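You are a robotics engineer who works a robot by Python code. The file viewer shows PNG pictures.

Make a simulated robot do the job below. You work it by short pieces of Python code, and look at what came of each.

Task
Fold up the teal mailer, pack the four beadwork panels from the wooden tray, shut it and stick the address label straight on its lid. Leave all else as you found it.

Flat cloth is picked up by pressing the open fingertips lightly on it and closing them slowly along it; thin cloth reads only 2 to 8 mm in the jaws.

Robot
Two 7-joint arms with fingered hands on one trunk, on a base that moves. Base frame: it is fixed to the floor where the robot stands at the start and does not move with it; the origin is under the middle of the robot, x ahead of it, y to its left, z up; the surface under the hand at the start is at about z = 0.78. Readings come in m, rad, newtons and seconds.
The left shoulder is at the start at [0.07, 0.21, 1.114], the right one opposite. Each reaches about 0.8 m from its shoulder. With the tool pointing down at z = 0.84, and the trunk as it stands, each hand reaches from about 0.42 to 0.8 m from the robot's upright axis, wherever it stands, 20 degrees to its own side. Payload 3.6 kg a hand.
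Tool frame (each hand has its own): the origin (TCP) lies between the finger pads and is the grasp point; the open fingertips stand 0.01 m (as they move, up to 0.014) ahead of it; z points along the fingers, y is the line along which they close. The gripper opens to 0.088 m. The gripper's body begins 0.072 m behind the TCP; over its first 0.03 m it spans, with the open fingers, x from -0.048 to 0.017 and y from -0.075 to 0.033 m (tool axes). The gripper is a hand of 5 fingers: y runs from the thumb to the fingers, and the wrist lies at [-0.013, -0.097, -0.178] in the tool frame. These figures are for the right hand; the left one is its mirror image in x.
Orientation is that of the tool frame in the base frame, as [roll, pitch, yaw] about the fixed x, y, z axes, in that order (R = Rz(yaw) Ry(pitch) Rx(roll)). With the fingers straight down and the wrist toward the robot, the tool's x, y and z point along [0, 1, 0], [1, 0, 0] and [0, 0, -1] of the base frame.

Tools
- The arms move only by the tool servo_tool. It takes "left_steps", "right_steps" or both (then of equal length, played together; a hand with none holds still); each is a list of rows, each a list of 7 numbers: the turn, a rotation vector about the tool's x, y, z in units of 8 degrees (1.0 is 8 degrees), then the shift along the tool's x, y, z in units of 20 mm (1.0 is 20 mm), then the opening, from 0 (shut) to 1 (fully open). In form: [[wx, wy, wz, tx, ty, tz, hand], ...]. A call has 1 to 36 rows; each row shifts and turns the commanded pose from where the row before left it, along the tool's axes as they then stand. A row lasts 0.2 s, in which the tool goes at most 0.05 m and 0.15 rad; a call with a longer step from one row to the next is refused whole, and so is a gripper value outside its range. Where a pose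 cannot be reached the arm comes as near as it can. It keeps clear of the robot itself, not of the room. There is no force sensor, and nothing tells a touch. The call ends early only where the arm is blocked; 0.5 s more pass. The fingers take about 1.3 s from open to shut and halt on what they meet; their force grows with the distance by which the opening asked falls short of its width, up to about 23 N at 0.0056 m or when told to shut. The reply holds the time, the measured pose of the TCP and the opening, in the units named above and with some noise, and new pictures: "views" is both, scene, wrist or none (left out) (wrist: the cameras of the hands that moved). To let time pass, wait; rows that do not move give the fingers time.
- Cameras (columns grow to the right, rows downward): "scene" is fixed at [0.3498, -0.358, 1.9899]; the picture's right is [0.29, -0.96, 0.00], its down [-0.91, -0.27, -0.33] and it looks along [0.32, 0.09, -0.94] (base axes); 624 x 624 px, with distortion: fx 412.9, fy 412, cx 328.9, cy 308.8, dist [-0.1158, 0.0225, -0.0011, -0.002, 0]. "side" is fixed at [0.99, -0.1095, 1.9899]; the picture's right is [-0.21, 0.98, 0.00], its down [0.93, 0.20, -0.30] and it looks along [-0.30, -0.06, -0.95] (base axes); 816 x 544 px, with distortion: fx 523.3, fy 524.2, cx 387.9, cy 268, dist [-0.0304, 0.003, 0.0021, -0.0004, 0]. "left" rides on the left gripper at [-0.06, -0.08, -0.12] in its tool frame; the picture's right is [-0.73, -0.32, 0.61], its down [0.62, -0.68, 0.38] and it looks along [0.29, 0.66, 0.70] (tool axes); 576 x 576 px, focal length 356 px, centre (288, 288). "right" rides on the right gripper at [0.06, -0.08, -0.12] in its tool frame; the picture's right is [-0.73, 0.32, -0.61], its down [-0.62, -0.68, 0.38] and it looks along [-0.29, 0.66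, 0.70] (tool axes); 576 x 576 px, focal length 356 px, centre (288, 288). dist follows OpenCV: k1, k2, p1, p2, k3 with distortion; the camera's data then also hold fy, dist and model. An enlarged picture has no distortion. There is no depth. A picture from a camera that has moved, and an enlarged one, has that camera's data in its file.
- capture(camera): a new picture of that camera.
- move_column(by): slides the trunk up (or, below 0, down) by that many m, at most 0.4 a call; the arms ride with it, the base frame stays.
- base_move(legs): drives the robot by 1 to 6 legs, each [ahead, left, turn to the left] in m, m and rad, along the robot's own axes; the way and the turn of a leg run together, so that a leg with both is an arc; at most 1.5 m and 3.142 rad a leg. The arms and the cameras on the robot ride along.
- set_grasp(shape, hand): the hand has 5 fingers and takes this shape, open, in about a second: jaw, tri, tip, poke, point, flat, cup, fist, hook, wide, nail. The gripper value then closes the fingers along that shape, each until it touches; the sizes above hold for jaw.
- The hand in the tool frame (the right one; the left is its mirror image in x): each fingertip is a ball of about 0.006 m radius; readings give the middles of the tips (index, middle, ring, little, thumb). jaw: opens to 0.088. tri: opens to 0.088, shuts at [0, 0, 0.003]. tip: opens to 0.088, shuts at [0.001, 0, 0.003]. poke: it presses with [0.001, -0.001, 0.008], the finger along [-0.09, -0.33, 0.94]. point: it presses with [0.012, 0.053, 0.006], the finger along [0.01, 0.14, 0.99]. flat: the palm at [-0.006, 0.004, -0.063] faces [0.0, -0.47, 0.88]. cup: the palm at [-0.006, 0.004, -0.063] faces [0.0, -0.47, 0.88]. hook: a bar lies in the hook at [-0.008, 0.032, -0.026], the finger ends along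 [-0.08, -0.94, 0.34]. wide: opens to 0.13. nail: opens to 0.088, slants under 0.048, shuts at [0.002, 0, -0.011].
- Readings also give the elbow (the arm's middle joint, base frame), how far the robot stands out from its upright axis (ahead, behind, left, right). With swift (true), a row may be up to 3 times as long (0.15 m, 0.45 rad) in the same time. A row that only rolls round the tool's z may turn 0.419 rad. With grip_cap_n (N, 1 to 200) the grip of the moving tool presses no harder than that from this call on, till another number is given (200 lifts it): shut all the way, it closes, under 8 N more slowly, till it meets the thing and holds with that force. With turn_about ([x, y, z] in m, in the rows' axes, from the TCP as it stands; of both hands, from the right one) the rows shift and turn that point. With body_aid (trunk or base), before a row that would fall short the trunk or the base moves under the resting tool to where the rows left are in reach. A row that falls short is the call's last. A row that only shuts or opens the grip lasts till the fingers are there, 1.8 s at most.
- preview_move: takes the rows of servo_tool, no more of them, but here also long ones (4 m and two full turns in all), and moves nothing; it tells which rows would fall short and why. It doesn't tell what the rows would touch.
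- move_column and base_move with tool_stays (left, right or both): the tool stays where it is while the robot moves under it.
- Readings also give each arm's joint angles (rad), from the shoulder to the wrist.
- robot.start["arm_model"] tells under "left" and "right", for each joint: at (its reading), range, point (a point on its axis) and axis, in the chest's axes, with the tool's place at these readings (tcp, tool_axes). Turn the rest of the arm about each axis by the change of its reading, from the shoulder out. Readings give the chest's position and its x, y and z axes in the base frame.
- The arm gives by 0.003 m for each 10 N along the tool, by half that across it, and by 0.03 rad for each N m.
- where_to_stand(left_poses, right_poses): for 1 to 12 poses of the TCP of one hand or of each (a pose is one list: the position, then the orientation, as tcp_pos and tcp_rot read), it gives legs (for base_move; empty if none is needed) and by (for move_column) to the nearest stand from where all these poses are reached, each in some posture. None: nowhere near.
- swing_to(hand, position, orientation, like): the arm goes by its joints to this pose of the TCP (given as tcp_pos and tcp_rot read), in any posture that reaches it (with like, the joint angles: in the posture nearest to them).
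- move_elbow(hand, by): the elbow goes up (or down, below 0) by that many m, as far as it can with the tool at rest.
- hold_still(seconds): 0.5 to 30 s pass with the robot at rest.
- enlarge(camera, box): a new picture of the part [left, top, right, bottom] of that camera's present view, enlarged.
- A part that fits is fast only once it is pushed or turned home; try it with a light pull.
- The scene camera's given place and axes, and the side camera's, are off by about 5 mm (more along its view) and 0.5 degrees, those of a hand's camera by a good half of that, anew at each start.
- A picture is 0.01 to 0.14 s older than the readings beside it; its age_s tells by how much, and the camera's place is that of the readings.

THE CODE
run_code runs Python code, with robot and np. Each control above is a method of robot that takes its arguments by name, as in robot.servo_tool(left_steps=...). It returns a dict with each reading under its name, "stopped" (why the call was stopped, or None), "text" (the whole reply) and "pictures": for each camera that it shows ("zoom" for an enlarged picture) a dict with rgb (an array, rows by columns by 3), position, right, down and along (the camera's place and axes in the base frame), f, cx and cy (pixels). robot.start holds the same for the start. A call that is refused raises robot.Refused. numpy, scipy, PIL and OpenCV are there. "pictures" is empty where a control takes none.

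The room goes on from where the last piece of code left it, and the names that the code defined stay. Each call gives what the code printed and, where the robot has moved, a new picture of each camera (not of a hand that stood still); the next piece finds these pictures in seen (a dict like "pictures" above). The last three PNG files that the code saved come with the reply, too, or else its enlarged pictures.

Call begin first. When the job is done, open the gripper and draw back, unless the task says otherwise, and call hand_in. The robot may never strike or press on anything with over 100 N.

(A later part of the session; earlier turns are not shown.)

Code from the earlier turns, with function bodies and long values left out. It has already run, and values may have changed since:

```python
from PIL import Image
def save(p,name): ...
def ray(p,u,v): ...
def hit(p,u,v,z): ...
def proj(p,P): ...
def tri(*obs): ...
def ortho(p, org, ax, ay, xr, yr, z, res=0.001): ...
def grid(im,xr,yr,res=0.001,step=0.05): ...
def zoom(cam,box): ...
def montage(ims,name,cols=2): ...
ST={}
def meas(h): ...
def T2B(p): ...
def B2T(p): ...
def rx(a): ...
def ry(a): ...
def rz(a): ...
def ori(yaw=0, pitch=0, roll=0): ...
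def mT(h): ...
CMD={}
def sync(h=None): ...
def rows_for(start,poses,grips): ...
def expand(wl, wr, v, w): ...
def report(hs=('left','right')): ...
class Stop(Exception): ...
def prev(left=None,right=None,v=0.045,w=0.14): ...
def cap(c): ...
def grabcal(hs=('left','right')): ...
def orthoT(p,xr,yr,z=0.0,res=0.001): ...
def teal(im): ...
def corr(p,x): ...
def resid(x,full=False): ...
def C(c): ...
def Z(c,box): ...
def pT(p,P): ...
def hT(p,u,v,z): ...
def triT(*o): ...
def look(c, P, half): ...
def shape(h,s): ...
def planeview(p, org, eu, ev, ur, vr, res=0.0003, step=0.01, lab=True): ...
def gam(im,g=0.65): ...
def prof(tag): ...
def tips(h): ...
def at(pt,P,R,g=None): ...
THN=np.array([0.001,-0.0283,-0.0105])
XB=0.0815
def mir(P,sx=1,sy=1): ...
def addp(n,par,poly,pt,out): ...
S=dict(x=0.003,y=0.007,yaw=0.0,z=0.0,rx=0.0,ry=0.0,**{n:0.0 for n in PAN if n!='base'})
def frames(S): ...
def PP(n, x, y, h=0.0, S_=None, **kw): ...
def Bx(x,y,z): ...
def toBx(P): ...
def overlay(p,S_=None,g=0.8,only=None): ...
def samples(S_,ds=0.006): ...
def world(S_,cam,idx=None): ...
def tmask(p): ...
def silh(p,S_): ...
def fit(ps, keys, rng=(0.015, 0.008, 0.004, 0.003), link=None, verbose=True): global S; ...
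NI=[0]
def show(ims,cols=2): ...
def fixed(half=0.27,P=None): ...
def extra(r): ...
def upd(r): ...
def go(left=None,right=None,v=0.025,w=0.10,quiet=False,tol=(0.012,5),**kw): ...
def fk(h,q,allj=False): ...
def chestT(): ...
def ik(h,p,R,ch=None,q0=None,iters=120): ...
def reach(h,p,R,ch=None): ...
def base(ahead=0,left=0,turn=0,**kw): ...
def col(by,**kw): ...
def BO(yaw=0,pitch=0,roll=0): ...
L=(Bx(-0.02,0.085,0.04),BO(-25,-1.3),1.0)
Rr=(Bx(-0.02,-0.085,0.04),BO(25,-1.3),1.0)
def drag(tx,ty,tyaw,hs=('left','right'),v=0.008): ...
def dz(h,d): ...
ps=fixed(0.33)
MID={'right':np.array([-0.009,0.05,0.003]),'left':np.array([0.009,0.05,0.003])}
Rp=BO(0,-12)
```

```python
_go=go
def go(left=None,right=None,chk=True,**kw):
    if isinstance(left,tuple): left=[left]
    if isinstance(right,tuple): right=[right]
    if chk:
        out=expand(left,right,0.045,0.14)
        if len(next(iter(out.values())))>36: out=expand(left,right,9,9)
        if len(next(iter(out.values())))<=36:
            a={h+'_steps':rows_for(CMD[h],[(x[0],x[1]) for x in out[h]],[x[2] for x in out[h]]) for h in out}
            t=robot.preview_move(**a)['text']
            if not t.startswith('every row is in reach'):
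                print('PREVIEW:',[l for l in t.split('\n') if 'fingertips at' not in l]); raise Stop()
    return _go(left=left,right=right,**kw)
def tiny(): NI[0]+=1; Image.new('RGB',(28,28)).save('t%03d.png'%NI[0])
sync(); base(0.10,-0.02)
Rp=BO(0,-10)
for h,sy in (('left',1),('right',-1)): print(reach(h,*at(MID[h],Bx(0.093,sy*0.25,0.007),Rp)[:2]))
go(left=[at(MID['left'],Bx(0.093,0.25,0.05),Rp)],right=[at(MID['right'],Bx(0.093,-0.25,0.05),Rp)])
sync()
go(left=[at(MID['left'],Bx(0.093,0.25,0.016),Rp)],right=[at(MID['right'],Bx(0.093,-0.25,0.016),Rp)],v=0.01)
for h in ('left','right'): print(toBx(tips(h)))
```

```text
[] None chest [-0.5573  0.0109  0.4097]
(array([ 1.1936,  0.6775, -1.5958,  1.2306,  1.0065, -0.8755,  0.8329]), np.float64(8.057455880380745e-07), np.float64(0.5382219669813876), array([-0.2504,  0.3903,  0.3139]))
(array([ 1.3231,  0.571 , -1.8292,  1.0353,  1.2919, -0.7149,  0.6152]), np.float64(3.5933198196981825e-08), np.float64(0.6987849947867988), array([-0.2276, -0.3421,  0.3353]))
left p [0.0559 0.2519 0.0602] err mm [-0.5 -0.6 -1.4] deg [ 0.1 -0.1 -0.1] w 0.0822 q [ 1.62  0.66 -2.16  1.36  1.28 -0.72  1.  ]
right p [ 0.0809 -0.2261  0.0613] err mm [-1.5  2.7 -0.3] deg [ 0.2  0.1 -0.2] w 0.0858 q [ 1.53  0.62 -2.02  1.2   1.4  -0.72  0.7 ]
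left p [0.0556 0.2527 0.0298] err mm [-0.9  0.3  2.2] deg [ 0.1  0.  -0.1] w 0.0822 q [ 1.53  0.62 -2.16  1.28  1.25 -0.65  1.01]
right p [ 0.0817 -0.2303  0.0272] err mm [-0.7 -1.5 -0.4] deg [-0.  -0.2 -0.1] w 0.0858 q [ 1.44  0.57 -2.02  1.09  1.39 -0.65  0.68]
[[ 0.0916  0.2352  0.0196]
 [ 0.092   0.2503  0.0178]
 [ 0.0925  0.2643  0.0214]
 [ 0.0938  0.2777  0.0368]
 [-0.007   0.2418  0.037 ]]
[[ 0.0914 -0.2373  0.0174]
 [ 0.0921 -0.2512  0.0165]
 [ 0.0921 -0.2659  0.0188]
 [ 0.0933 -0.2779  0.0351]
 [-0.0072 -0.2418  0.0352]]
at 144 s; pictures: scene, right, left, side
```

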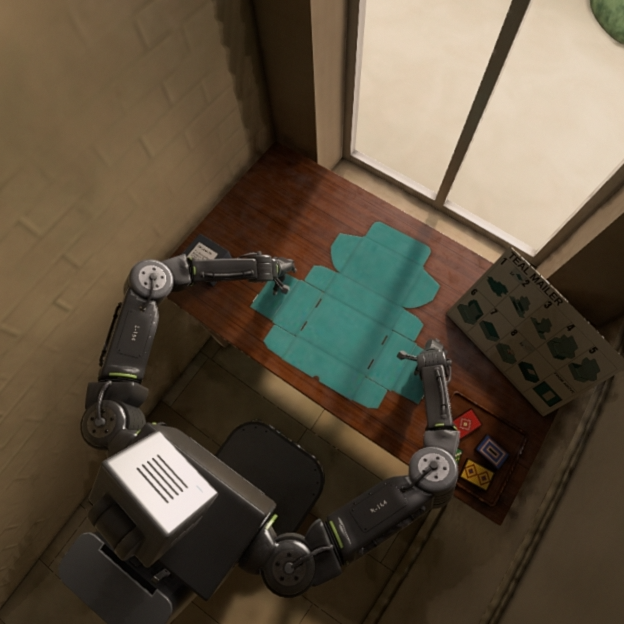

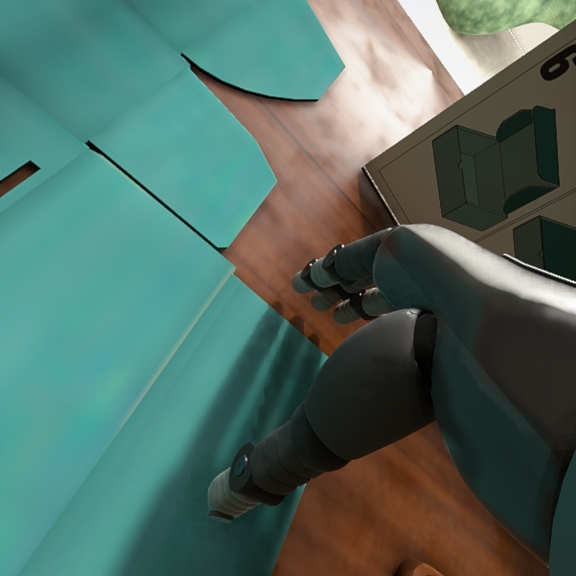

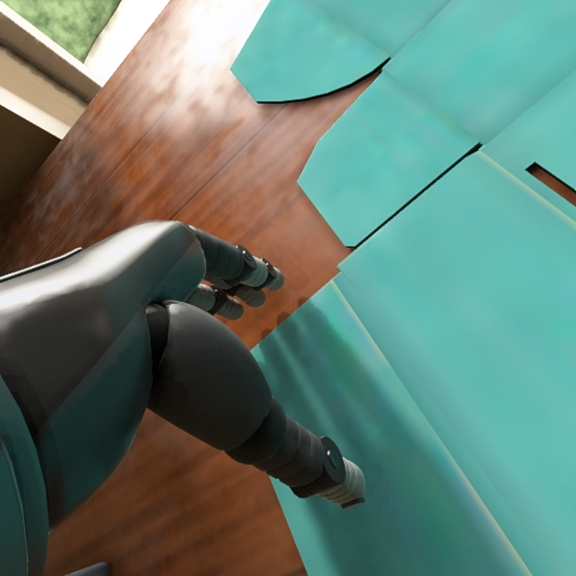

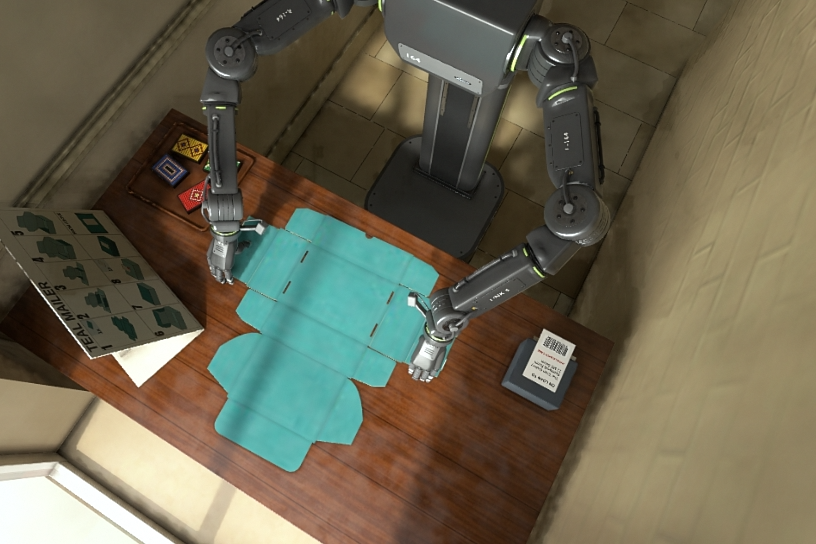

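```python
go(left=[dz('left',-0.0125)],right=[dz('right',-0.0112)],v=0.004)
for h in ('left','right'): print(toBx(tips(h))[:3,2])
drag(-0.080,0.012,0,v=0.006)
S['x']=-0.07
ps=fixed(0.33); fit(ps,['x','y','yaw'],rng=(0.02,0.01,0.005,0.003)); show([overlay(p) for p in ps])
```

```text
left p [0.0567 0.2512 0.0183] err mm [ 0.2 -1.3  3.2] deg [ 0.1 -0.4 -0.1] w 0.0827 q [ 1.5   0.61 -2.15  1.25  1.23 -0.63  1.02]
right p [ 0.0816 -0.231   0.0187] err mm [-0.8 -2.2  2.3] deg [-0.2 -0.3 -0.2] w 0.0855 q [ 1.42  0.56 -2.02  1.06  1.38 -0.64  0.67]
[0.0085 0.0064 0.0103]
[0.009  0.0063 0.0104]
left p [-0.0345  0.2533  0.0185] err mm [1.2 0.3 3.4] deg [-0.1 -0.6  0.5] w 0.0795 q [ 1.5   0.85 -2.13  1.7   0.85 -0.74  1.3 ]
right p [-0.0348 -0.2303  0.0181] err mm [ 0.9 -1.3  1.7] deg [-0.5 -0.6  0.5] w 0.0857 q [ 1.47  0.85 -2.09  1.7   0.84 -0.76  1.27]
{'x': -0.0673, 'y': 0.0116, 'yaw': 0.1} n 522 med mm 0.68
at 152 s; pictures: scene, right, left, side, v006.png
```

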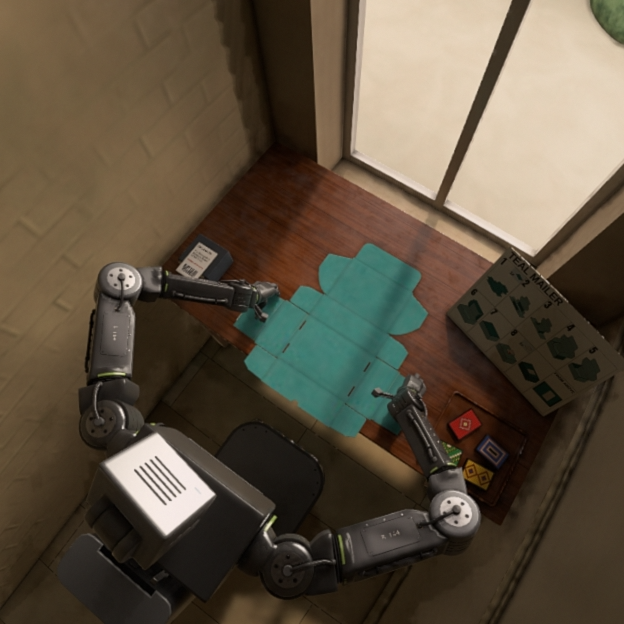

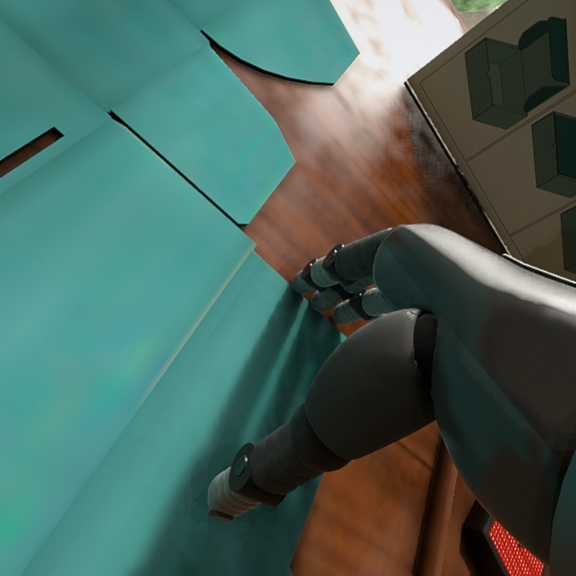

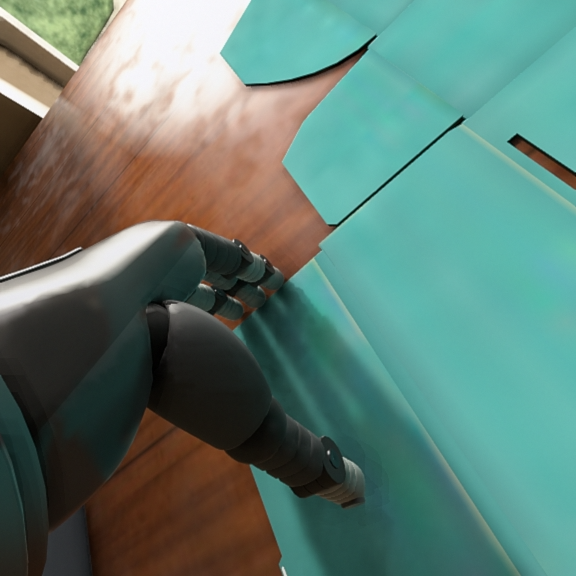

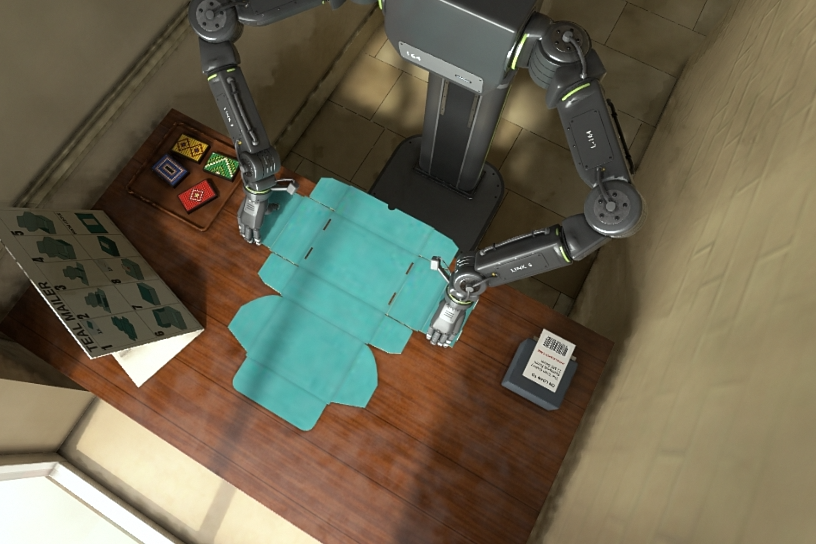

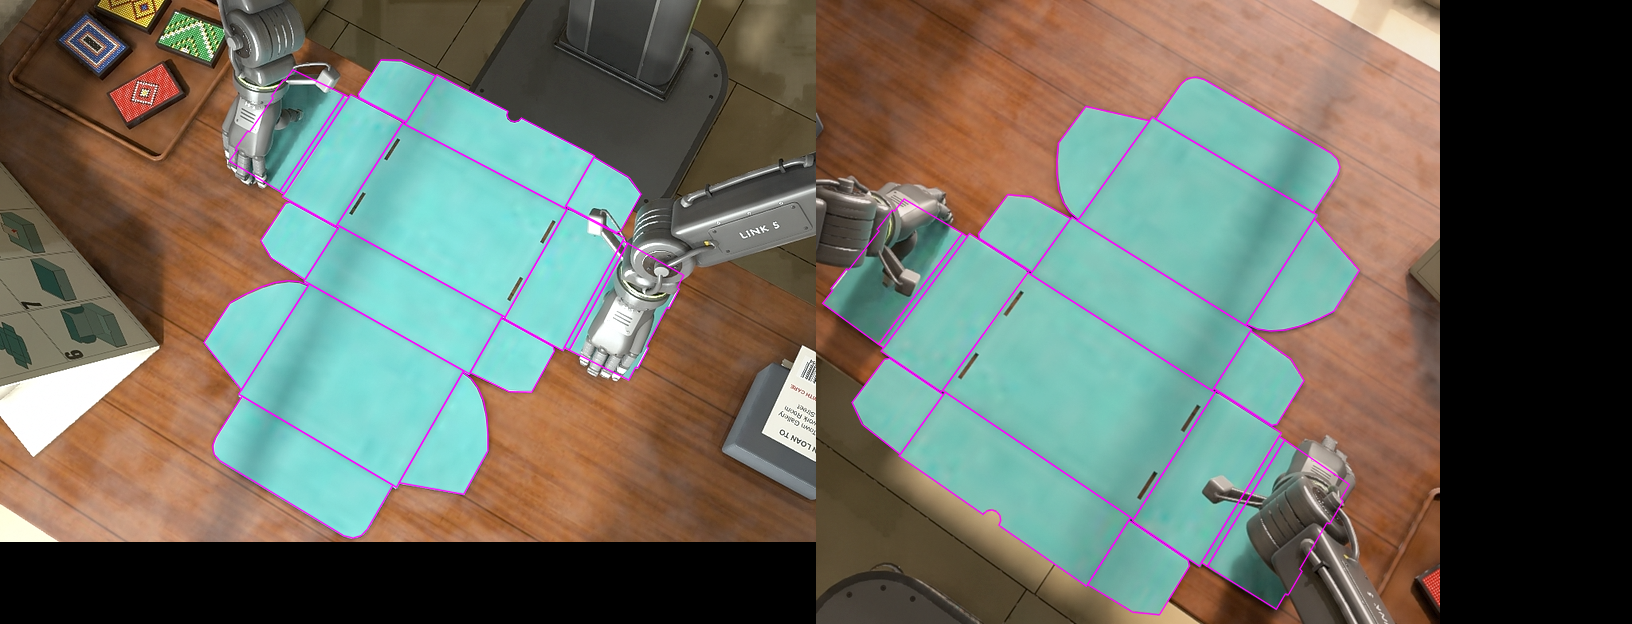

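```python
go(left=[(CMD['left'][0]+[0.006,0,0.002],),(CMD['left'][0]+[0.006,0,0.10],)],right=[(CMD['right'][0]+[0.006,0,0.002],),(CMD['right'][0]+[0.006,0,0.10],)],quiet=True)
shape('right','flat'); upd(robot.hold_still(seconds=1.0)); print(ST['right_fingertips'])
FL={'right':np.array(ST['right_fingertips'][1])}; FL['left']=FL['right']*[-1,1,1]
def stand(poses,xs,ys,zs):
    res=[]
    for x in xs:
        for y in ys:
            for z in zs:
                ch=(np.array([x,y,z]),np.eye(3)); ms=[]
                for h,w in poses:
                    q,e,m,el=ik(h,w[0],w[1],ch,[1.4,0.6,-1.9,1.5,1.2,-0.7,0.5],iters=60); ms.append(-e*10 if e>0.002 else m)
                res.append((min(ms),x,y,z,np.round(ms,2)))
    res.sort(key=lambda r:-r[0])
    for r in res[:6]: print(np.round(r[:4],2),r[4])
def fw(th,r=0.066,y=-0.04,off=-0.008): return PP('F',-XB-r,y,off,F=th)
Rf=BO(30,12)
poses=[('left',(Bx(0.03,0.04,0.01),BO(-55,-1.3)))]+[('right',at(FL['right'],fw(th),Rf)) for th in (-15,60,115)]
stand(poses,(-0.62,-0.66,-0.70,-0.74),(0.0,0.05),(0.28,0.34,0.40))
```

```text
right flat 0.0805 [[0.0099, 0.0805, -0.02], [-0.0091, 0.0872, -0.0133], [-0.0271, 0.0781, -0.017], [-0.0447, 0.0618, -0.0285], [0.0416, 0.0428, -0.0367]]
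[[0.0099, 0.0812, -0.0209], [-0.0089, 0.0886, -0.0162], [-0.0281, 0.0821, -0.0199], [-0.0454, 0.0599, -0.0272], [0.0333, 0.0467, -0.0392]]
[ 0.42 -0.7   0.    0.4 ] [0.42 0.6  0.43 0.6 ]
[ 0.31 -0.66  0.    0.4 ] [0.73 0.5  0.31 0.47]
[ 0.29 -0.7   0.    0.34] [0.59 0.41 0.29 0.48]
[ 0.28 -0.66  0.05  0.4 ] [0.6  0.48 0.28 0.44]
[ 0.26 -0.7   0.05  0.34] [0.5  0.39 0.26 0.45]
[ 0.21 -0.62  0.    0.4 ] [0.78 0.42 0.21 0.34]
at 158 s; pictures: scene, right, left, side
```

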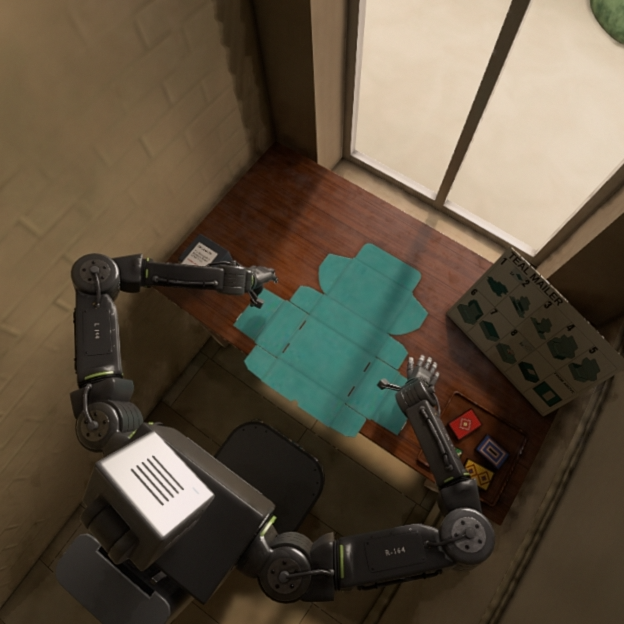

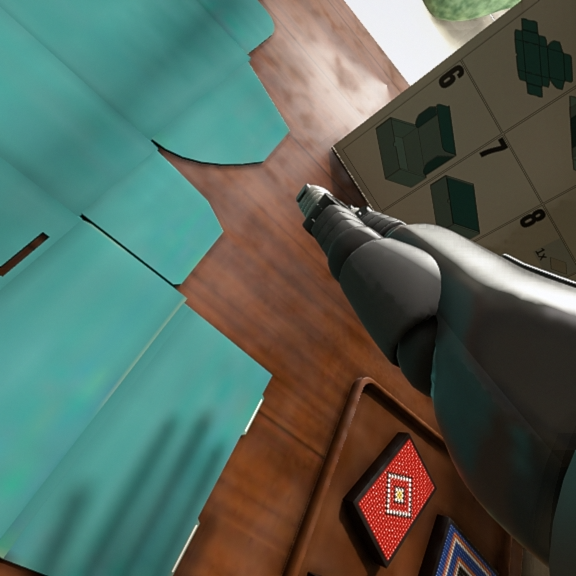

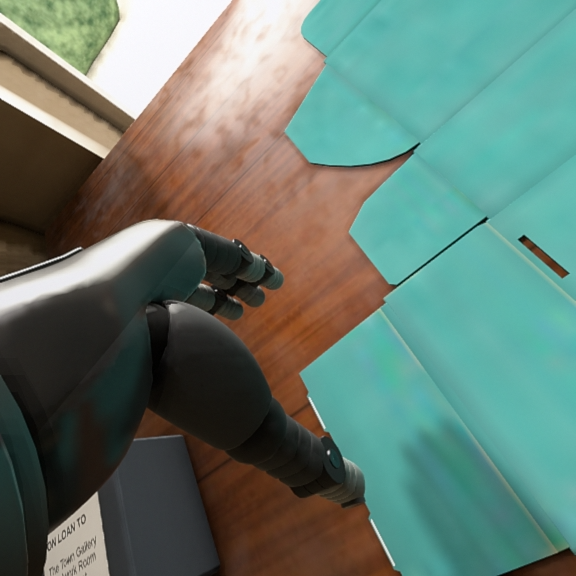

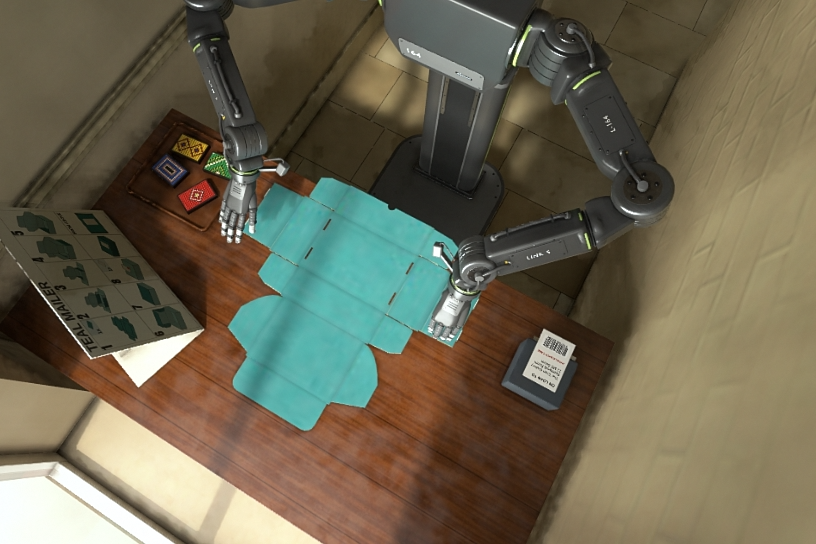

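```python
base(-0.125,0)
ps=fixed(0.33); fit(ps,['x','y','yaw'])
RH=BO(-55,-1.3)
def hold(h,x,y,R,g=1.0,z=0.0075,hover=0.10):
    go(**{h:[(Bx(x,y,hover),R,g),(Bx(x,y,0.03),)]},quiet=True); sync(h)
    go(**{h:[(Bx(x,y,0.03),R),(Bx(x,y,z),)]},v=0.006)
hold('left',0.025,0.04,RH)
Rf=BO(30,12); P0=fw(-18); print(P0)
go(right=[at(FL['right'],P0+[-0.05,-0.03,0.12],Rf),at(FL['right'],P0+[-0.045,0,0.0],Rf)])
sync('right')
go(right=[at(FL['right'],P0,Rf)],v=0.01); print(toBx(tips('right'))); tiny()
```

```text
[] None chest [-0.6831  0.0119  0.4229]
{'x': -0.0678, 'y': 0.0118, 'yaw': 0.1} n 596 med mm 0.59
left p [-0.0428  0.0513  0.0129] err mm [ 0.  -0.5  5.4] deg [-0.6 -0.6 -0.6] w 0.0798 q [ 1.2   0.2  -1.68  0.7   1.89 -0.63 -0.7 ]
[-0.2095 -0.0283 -0.0265]
right p [-0.3312 -0.0622 -0.062 ] err mm [-0.1  0.2 -1.2] deg [-0.2 -0.1 -0.3] w 0.0 q [ 0.9   0.71 -2.07  1.97 -0.42 -0.95  1.74]
right p [-0.2865 -0.0633 -0.0593] err mm [-0.4 -1.   1.5] deg [-0.1 -0.1  0.1] w 0.0 q [ 0.97  0.69 -2.04  1.88 -0.33 -0.83  1.72]
[[-0.1588 -0.0287 -0.022 ]
 [-0.1423 -0.0408 -0.025 ]
 [-0.1389 -0.061  -0.0227]
 [-0.1458 -0.0865 -0.0162]
 [-0.2031 -0.0272 -0.0113]]
at 175 s; pictures: scene, right, left, side, t007.png
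```

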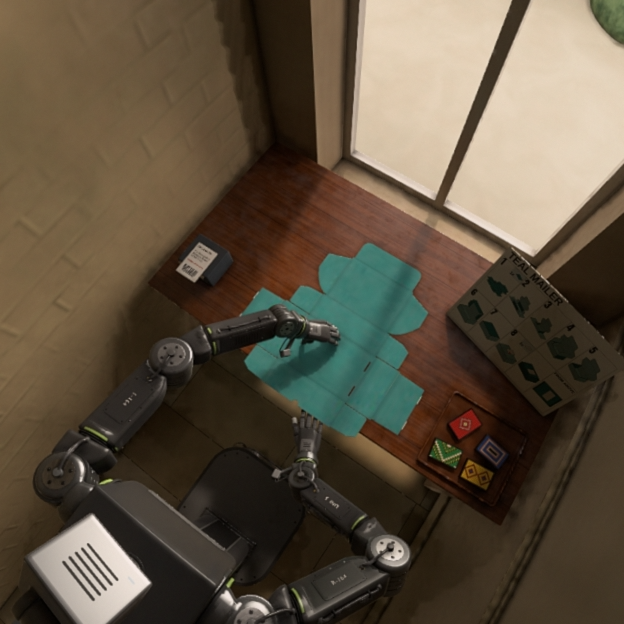

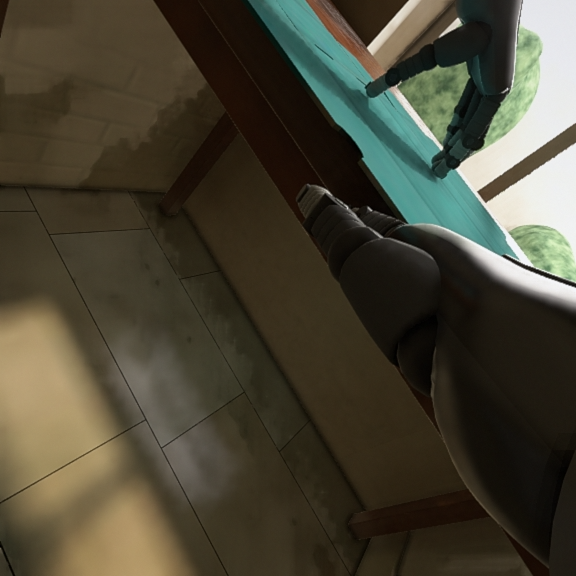

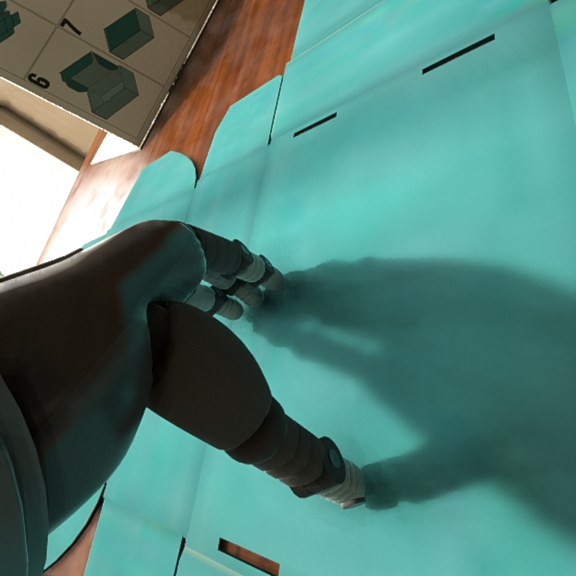

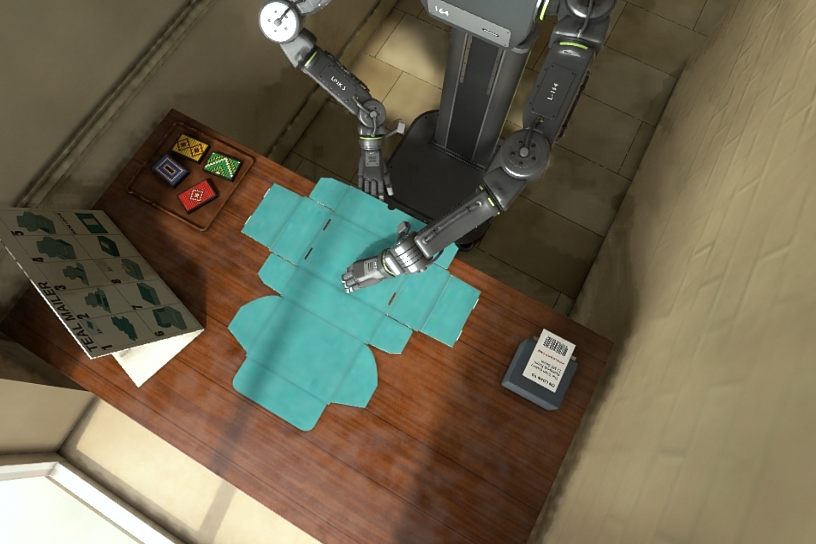

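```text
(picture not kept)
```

```python
go(right=[at(FL['right'],fw(t,r=0.068),Rf) for t in range(-10,61,10)],v=0.008)
S['F']=62; ps=fixed(0.25,Bx(-0.02,0,0.03)); fit(ps,['x','y','yaw'],rng=(0.006,0.003)); fit(ps,['F','eFL','eFR'],rng=(0.015,0.008,0.004)); a=[overlay(p) for p in ps]
go(right=[at(FL['right'],fw(t,r=0.068),Rf) for t in (50,40,30,20)],v=0.008)
S['F']=45; ps=fixed(0.25,Bx(-0.02,0,0.03)); fit(ps,['F','eFL','eFR'],rng=(0.02,0.01,0.004)); show(a+[overlay(p) for p in ps])
```

```text
right p [-0.267  -0.0611  0.022 ] err mm [-0.3  1.2 -0.1] deg [-0.  0.  0.] w 0.0 q [ 1.17  0.77 -2.03  2.09 -0.09 -0.88  1.59]
{'x': -0.0662, 'y': 0.0108, 'yaw': 0.8} n 311 med mm 0.78
{'F': 53.9, 'eFL': 2.2, 'eFR': 1.7} n 380 med mm 0.73
right p [-0.2905 -0.0646 -0.0151] err mm [-0.2  0.7  1.9] deg [ 0.2 -0.1  0.1] w 0.0 q [ 1.05  0.76 -2.05  2.04 -0.25 -0.89  1.66]
{'F': 31.7, 'eFL': -0.1, 'eFR': 0.0} n 395 med mm 0.47
at 186 s; pictures: scene, right, left, side, v008.png
```

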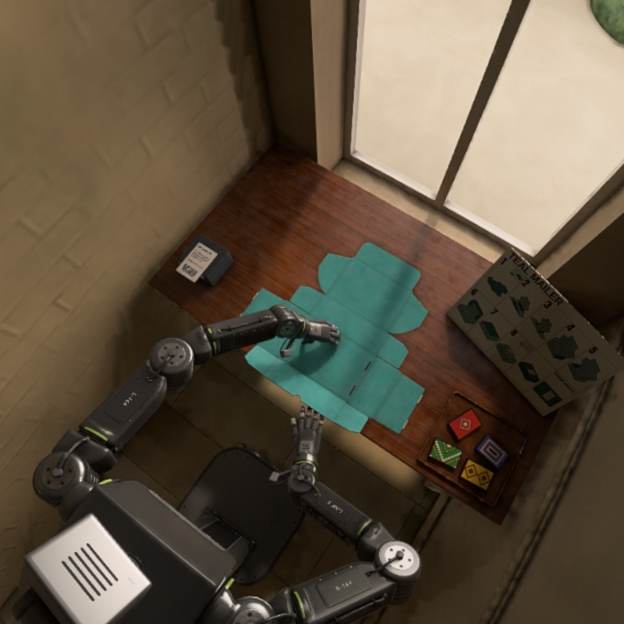

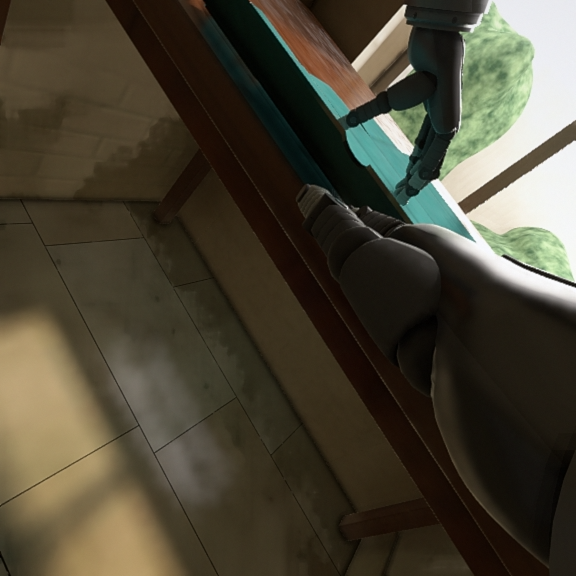

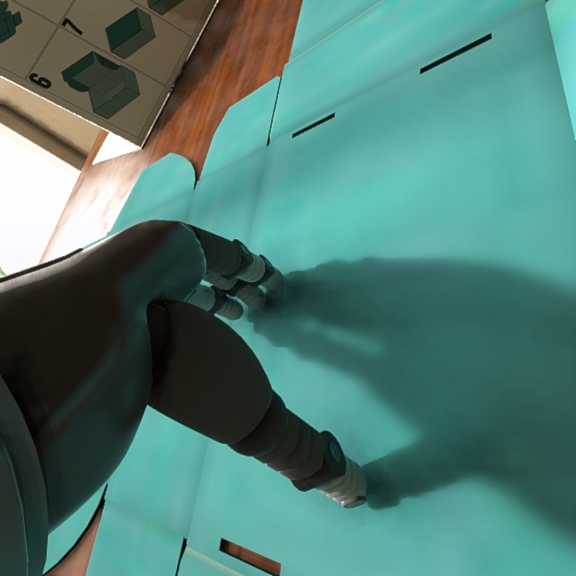

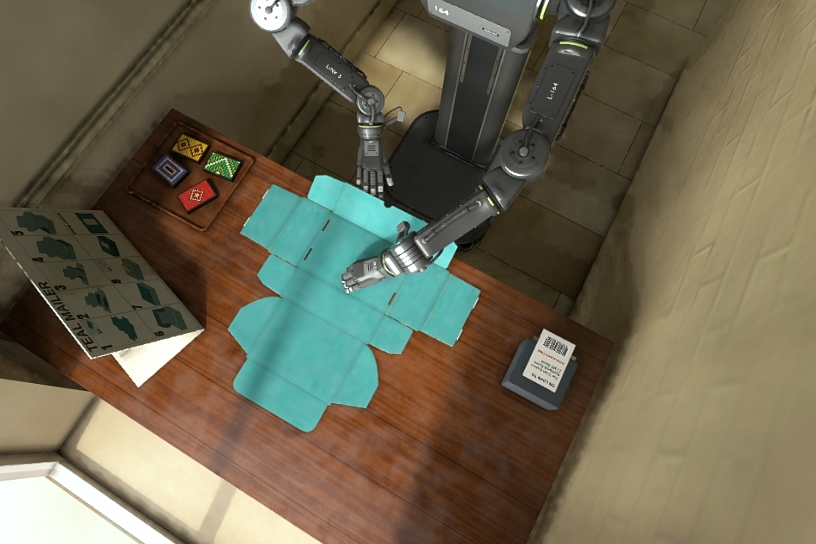

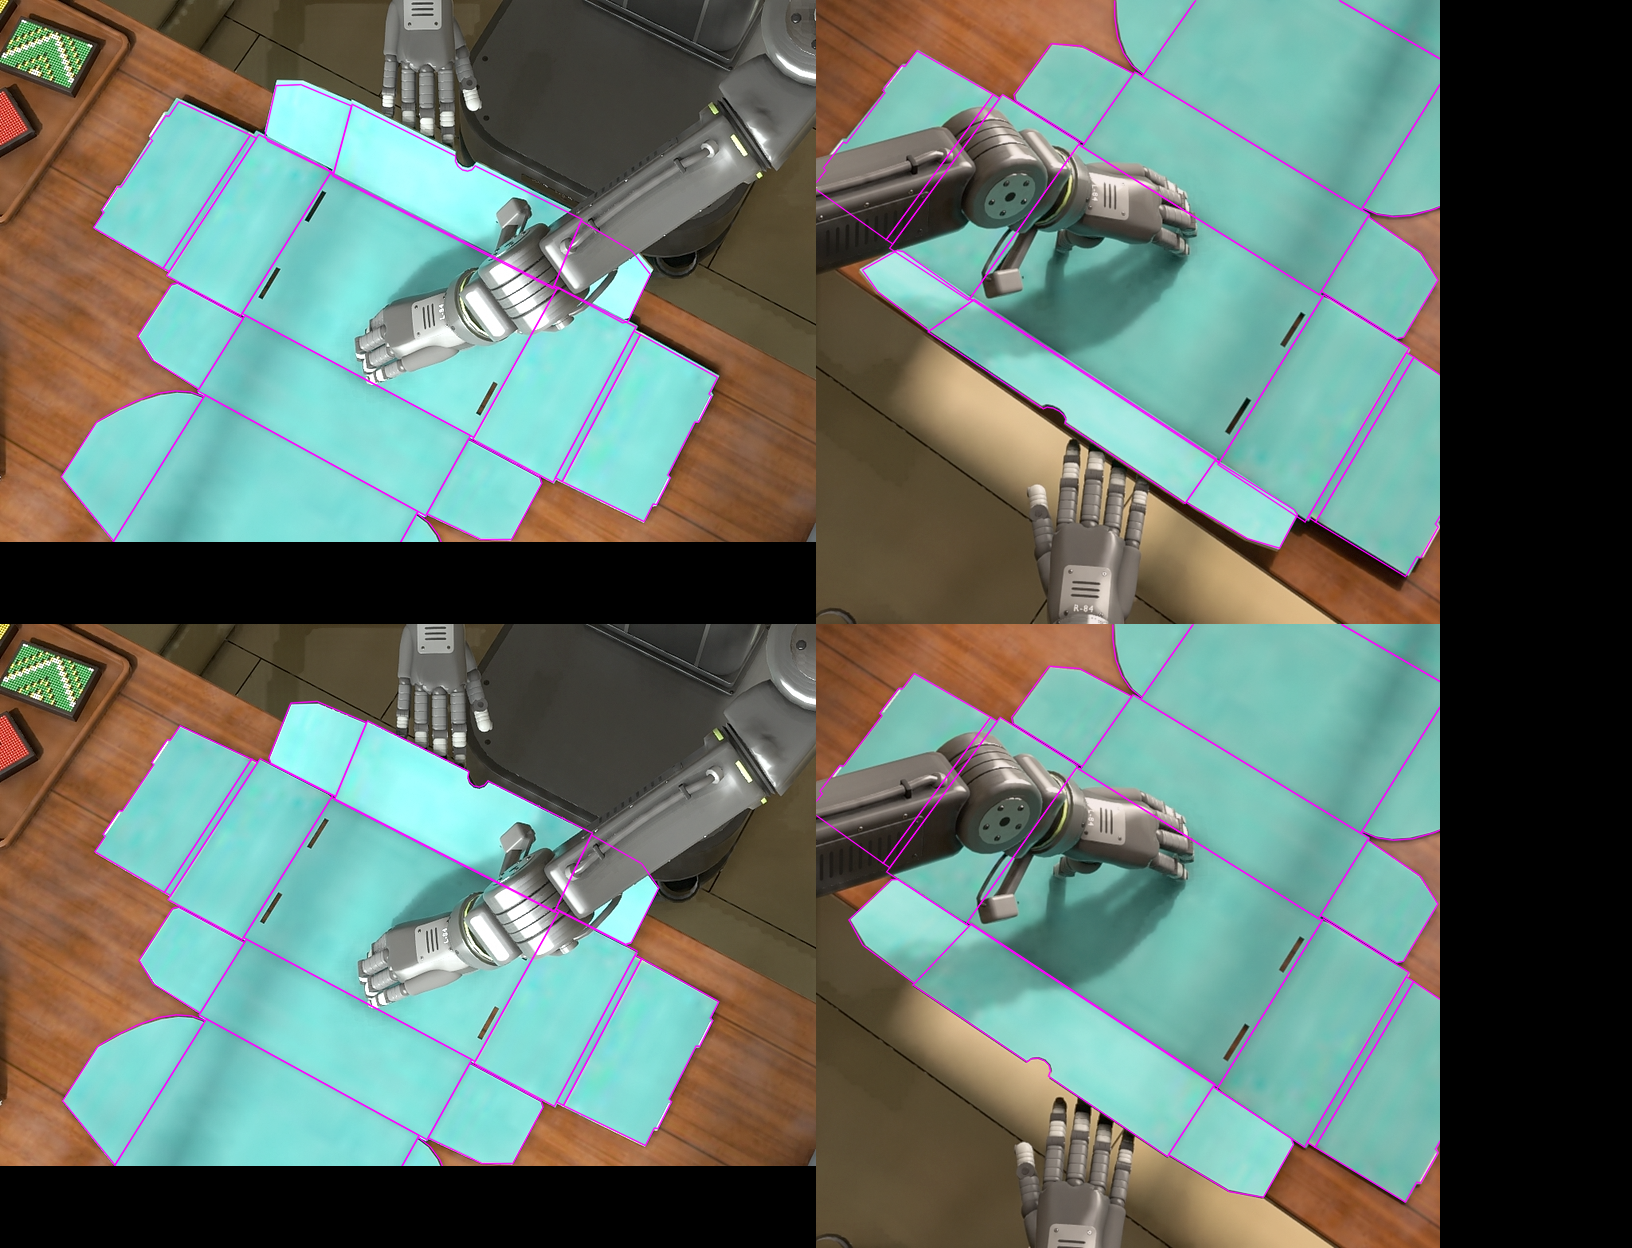

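```python
ps=fixed(0.33); fit(ps,['x','y','yaw','F'],rng=(0.006,0.003))
def tiltS(t,S0=None):
    S0=S0 or S; a=np.radians(t); d=rz(S0['yaw'])@np.array([XB-XB*np.cos(a),0,XB*np.sin(a)])
    return {**S0,'x':S0['x']+d[0],'y':S0['y']+d[1],'z':d[2],'ry':t,'B':t}
def tp(t): return PP('F',-XB-0.045,-0.04,-0.008,S_=tiltS(t))
print([tp(t) for t in (0,20,45)])
Rf2=BO(35,10)
poses=[('left',(Bx(0.125,0.03,0.01),BO(-60,-1.3)))]+[('right',at(FL['right'],tp(t),Rf2)) for t in (-3,20,45)]
stand(poses,(-0.54,-0.58,-0.62,-0.66),(0.0,0.04),(0.34,0.40,0.46)); tiny()
```

```text
{'x': -0.066, 'y': 0.0108, 'yaw': 0.7, 'F': 31.3} n 622 med mm 0.51
[array([-0.1895, -0.0308,  0.0181]), array([-0.1715, -0.0306,  0.0874]), array([-0.1176, -0.0299,  0.1586])]
[ 0.07 -0.54  0.    0.46] [0.67 0.42 0.16 0.07]
[ 0.07 -0.58  0.    0.4 ] [0.61 0.27 0.07 0.07]
[ 0.06 -0.54  0.04  0.46] [0.56 0.4  0.14 0.06]
[ 0.05 -0.58  0.04  0.4 ] [0.49 0.25 0.05 0.05]
[ 0.04 -0.62  0.    0.34] [0.29 0.18 0.04 0.13]
[-0.04 -0.58  0.    0.46] [-0.04  0.48  0.24  0.19]
at 186 s; pictures: t009.png
```

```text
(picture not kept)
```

```python
def tp(t,r=0.068,off=-0.008): return PP('F',-XB-r,-0.05,off,S_=tiltS(t))
print([tp(t) for t in (0,20,45)])
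Rt=BO(25,12)
poses=[('left',(Bx(0.125,0.03,0.01),BO(-60,-1.3)))]+[('right',at(THN,tp(t),Rt)) for t in (-3,20,45)]
stand(poses,(-0.54,-0.58,-0.62),(0.0,0.04),(0.34,0.40,0.46))
```

```text
[array([-0.209 , -0.0411,  0.03  ]), array([-0.1857, -0.0408,  0.1053]), array([-0.1229, -0.04  ,  0.1809])]
[ 0.28 -0.62  0.    0.34] [0.29 0.29 0.28 0.38]
[ 0.21 -0.58  0.    0.4 ] [0.61 0.29 0.21 0.32]
[ 0.21 -0.54  0.04  0.46] [0.56 0.42 0.21 0.23]
[ 0.2  -0.54  0.    0.46] [0.67 0.36 0.2  0.26]
[ 0.19 -0.58  0.04  0.4 ] [0.49 0.32 0.19 0.3 ]
[ 0.14 -0.58  0.    0.34] [0.6  0.18 0.14 0.31]
at 186 s; pictures: none, as the robot has not moved
```

```python
p=CMD['right'][0]
go(right=[(p+[-0.04,-0.02,0],),(p+[-0.02,-0.06,0.15],BO(25,12))],left=[dz('left',0.02),dz('left',0.10)],quiet=True)
shape('right','nail'); go(right=[(None,None,0.5)]*4,quiet=True)
base(0.10,-0.005); col(0.40-chestT()[0][2])
ps=fixed(0.33); fit(ps,['x','y','yaw','F'],rng=(0.006,0.003))
hold('left',0.125,0.03,BO(-60,-1.3),g=0.7,z=0.0065)
P0=tp(0,off=-0.014)
go(right=[at(THN,P0+[-0.035,-0.015,0.08],Rt),at(THN,P0+[-0.035,-0.015,0.0],Rt)]); sync('right')
go(right=[at(THN,P0,Rt)],v=0.008); print(toBx(tips('right')),toBx(tips('left'))); tiny()
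```

```text
PREVIEW: ['right hand would fall short: row 5 (row 5: joint 4 at its end (1 is at the shoulder); short by 0.007 m and 0.0 rad; the last pose is in reach with the trunk moved by 0.05 m; with body_aid the robot looks for a place from which the rows are in reach)']
Traceback (most recent call last):
  File "code35", line 3, in <module>
    go(right=[(p+[-0.04,-0.02,0],),(p+[-0.02,-0.06,0.15],BO(25,12))],left=[dz('left',0.02),dz('left',0.10)],quiet=True)
    ~~^^^^^^^^^^^^^^^^^^^^^^^^^^^^^^^^^^^^^^^^^^^^^^^^^^^^^^^^^^^^^^^^^^^^^^^^^^^^^^^^^^^^^^^^^^^^^^^^^^^^^^^^^^^^^^^^^
  File "code28", line 13, in go
    print('PREVIEW:',[l for l in t.split('\n') if 'fingertips at' not in l]); raise Stop()
                                                                              ^^^^^^^^^^^^
Stop
at 186 s; pictures: scene, side
```

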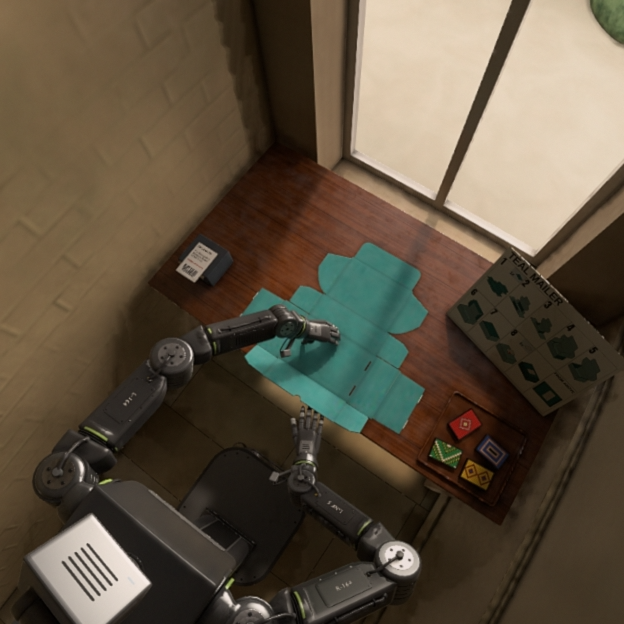

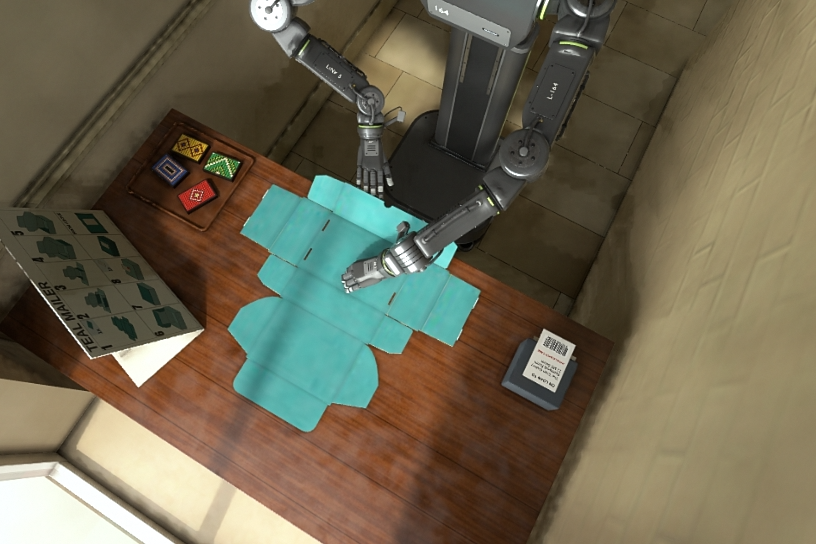

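```python
p=CMD['right'][0]
go(right=[(p+[-0.035,-0.02,0],),(p+[-0.03,-0.04,0.07],BO(30,5)),([-0.18,-0.12,0.12],BO(25,5))],left=[dz('left',0.02),dz('left',0.10)],quiet=True)
shape('right','nail'); go(right=[(None,None,0.5)]*4,quiet=True)
base(0.10,-0.005); col(0.40-chestT()[0][2])
ps=fixed(0.33); fit(ps,['x','y','yaw','F'],rng=(0.006,0.003))
hold('left',0.125,0.03,BO(-60,-1.3),g=0.7,z=0.0065)
P0=tp(0,off=-0.014)
go(right=[at(THN,P0+[-0.03,-0.015,0.06],Rt),at(THN,P0+[-0.03,-0.015,0.0],Rt)]); sync('right')
go(right=[at(THN,P0,Rt)],v=0.008); print(toBx(tips('right')),toBx(tips('left'))); tiny()
```

```text
right nail 0.084 [[0.0015, 0.0516, 0.0008], [-0.0081, -0.0021, -0.0383], [-0.0207, -0.0063, -0.0411], [-0.032, -0.0071, -0.0472], [0.0092, -0.0416, 0.0031]]
[] None chest [-0.5824  0.0062  0.4294]
[] None chest [-0.5837  0.0063  0.4016]
{'x': -0.0659, 'y': 0.0109, 'yaw': 0.7, 'F': 31.3} n 538 med mm 0.43
left p [0.0575 0.0428 0.0122] err mm [-1.2  0.3  5.7] deg [-1.1 -0.6 -0.2] w 0.0619 q [ 1.21  0.2  -1.61  0.72  1.87 -0.7  -0.76]
right p [-0.2157 -0.0438  0.0208] err mm [-0.9  0.1  0.4] deg [ 0.  -0.1 -0.1] w 0.0438 q [ 1.15  0.7  -2.06  2.26 -0.11 -1.19  1.66]
right p [-0.1855 -0.0301  0.0202] err mm [-0.7 -1.2 -0.2] deg [-0.1 -0.1 -0.2] w 0.0438 q [ 1.19  0.64 -2.03  2.17 -0.04 -1.13  1.66]
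[[-0.0976 -0.0279  0.0373]
 [-0.1269 -0.0515  0.0585]
 [-0.1257 -0.065   0.0642]
 [-0.1237 -0.0746  0.0699]
 [-0.1487 -0.0528  0.0257]] [[ 0.1378 -0.0045  0.0094]
 [ 0.15    0.0028  0.0093]
 [ 0.1621  0.0096  0.0132]
 [ 0.1737  0.0157  0.0236]
 [ 0.1062  0.0622  0.0101]]
at 204 s; pictures: scene, right, left, side, t010.png
```

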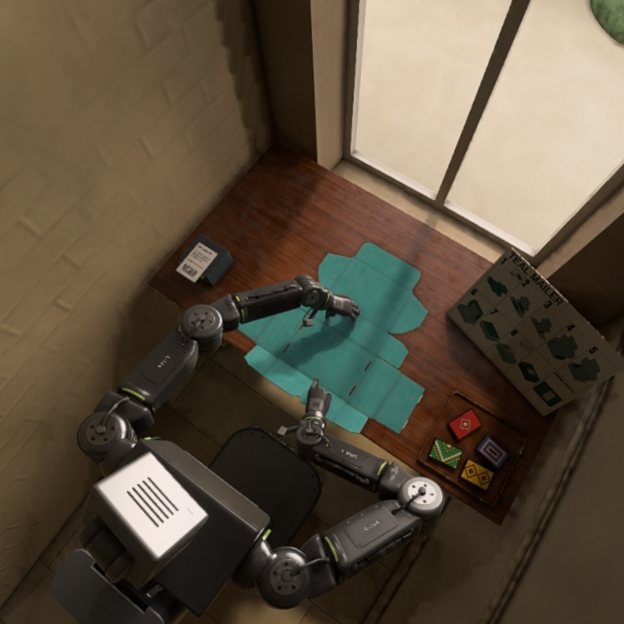

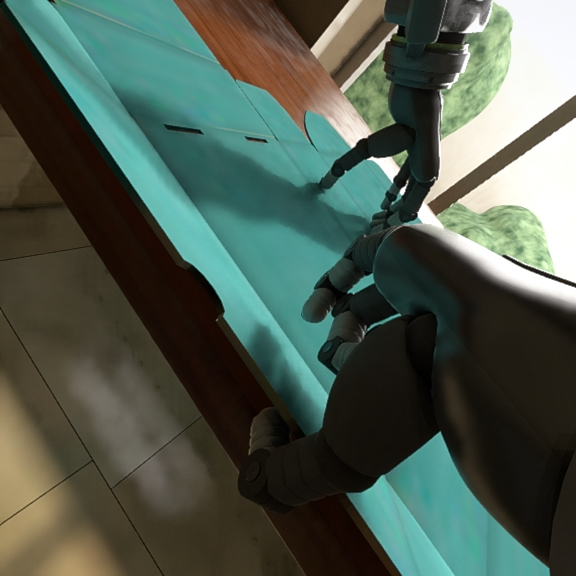

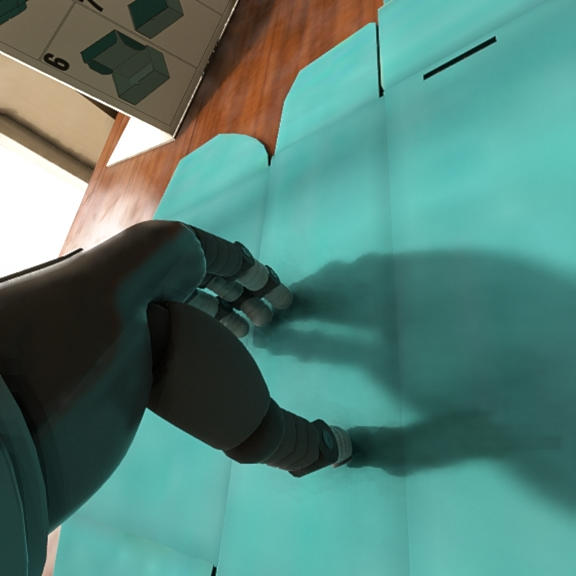

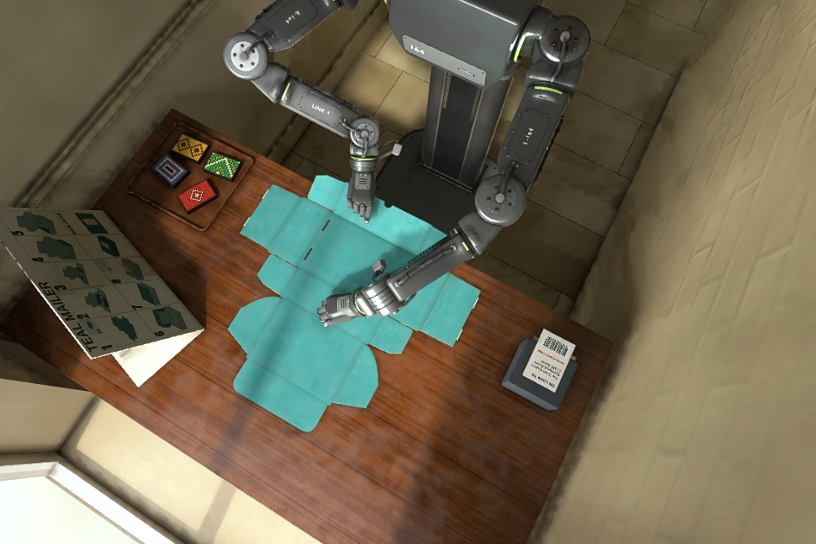

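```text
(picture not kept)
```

```python
S0=dict(S)
def tp(t,r=0.060,off=-0.008): return PP('F',-XB-r,-0.05,off,S_=tiltS(t,S0))
go(right=[at(THN,tp(t),Rt) for t in range(0,33,4)],v=0.008)
S=tiltS(29,S0); S['F']=37
ps=fixed(0.3,Bx(0.05,0,0.05)); 
fit(ps,['x','y','z','yaw','ry','B','lid','F'],rng=(0.015,0.01,0.005,0.003)); show([overlay(p) for p in ps])
```

```text
right p [-0.127  -0.0274  0.1333] err mm [ 1.8  0.8 -0.2] deg [ 0.  -0.1 -0.2] w 0.0446 q [ 1.5   0.68 -1.91  2.23  0.39 -1.09  1.5 ]
{'x': -0.0521, 'y': 0.01, 'z': 0.0378, 'yaw': 0.6, 'ry': 27.1, 'B': 24.7, 'lid': 2.8, 'F': 40.0} n 487 med mm 0.44
at 208 s; pictures: scene, right, side, v011.png
```

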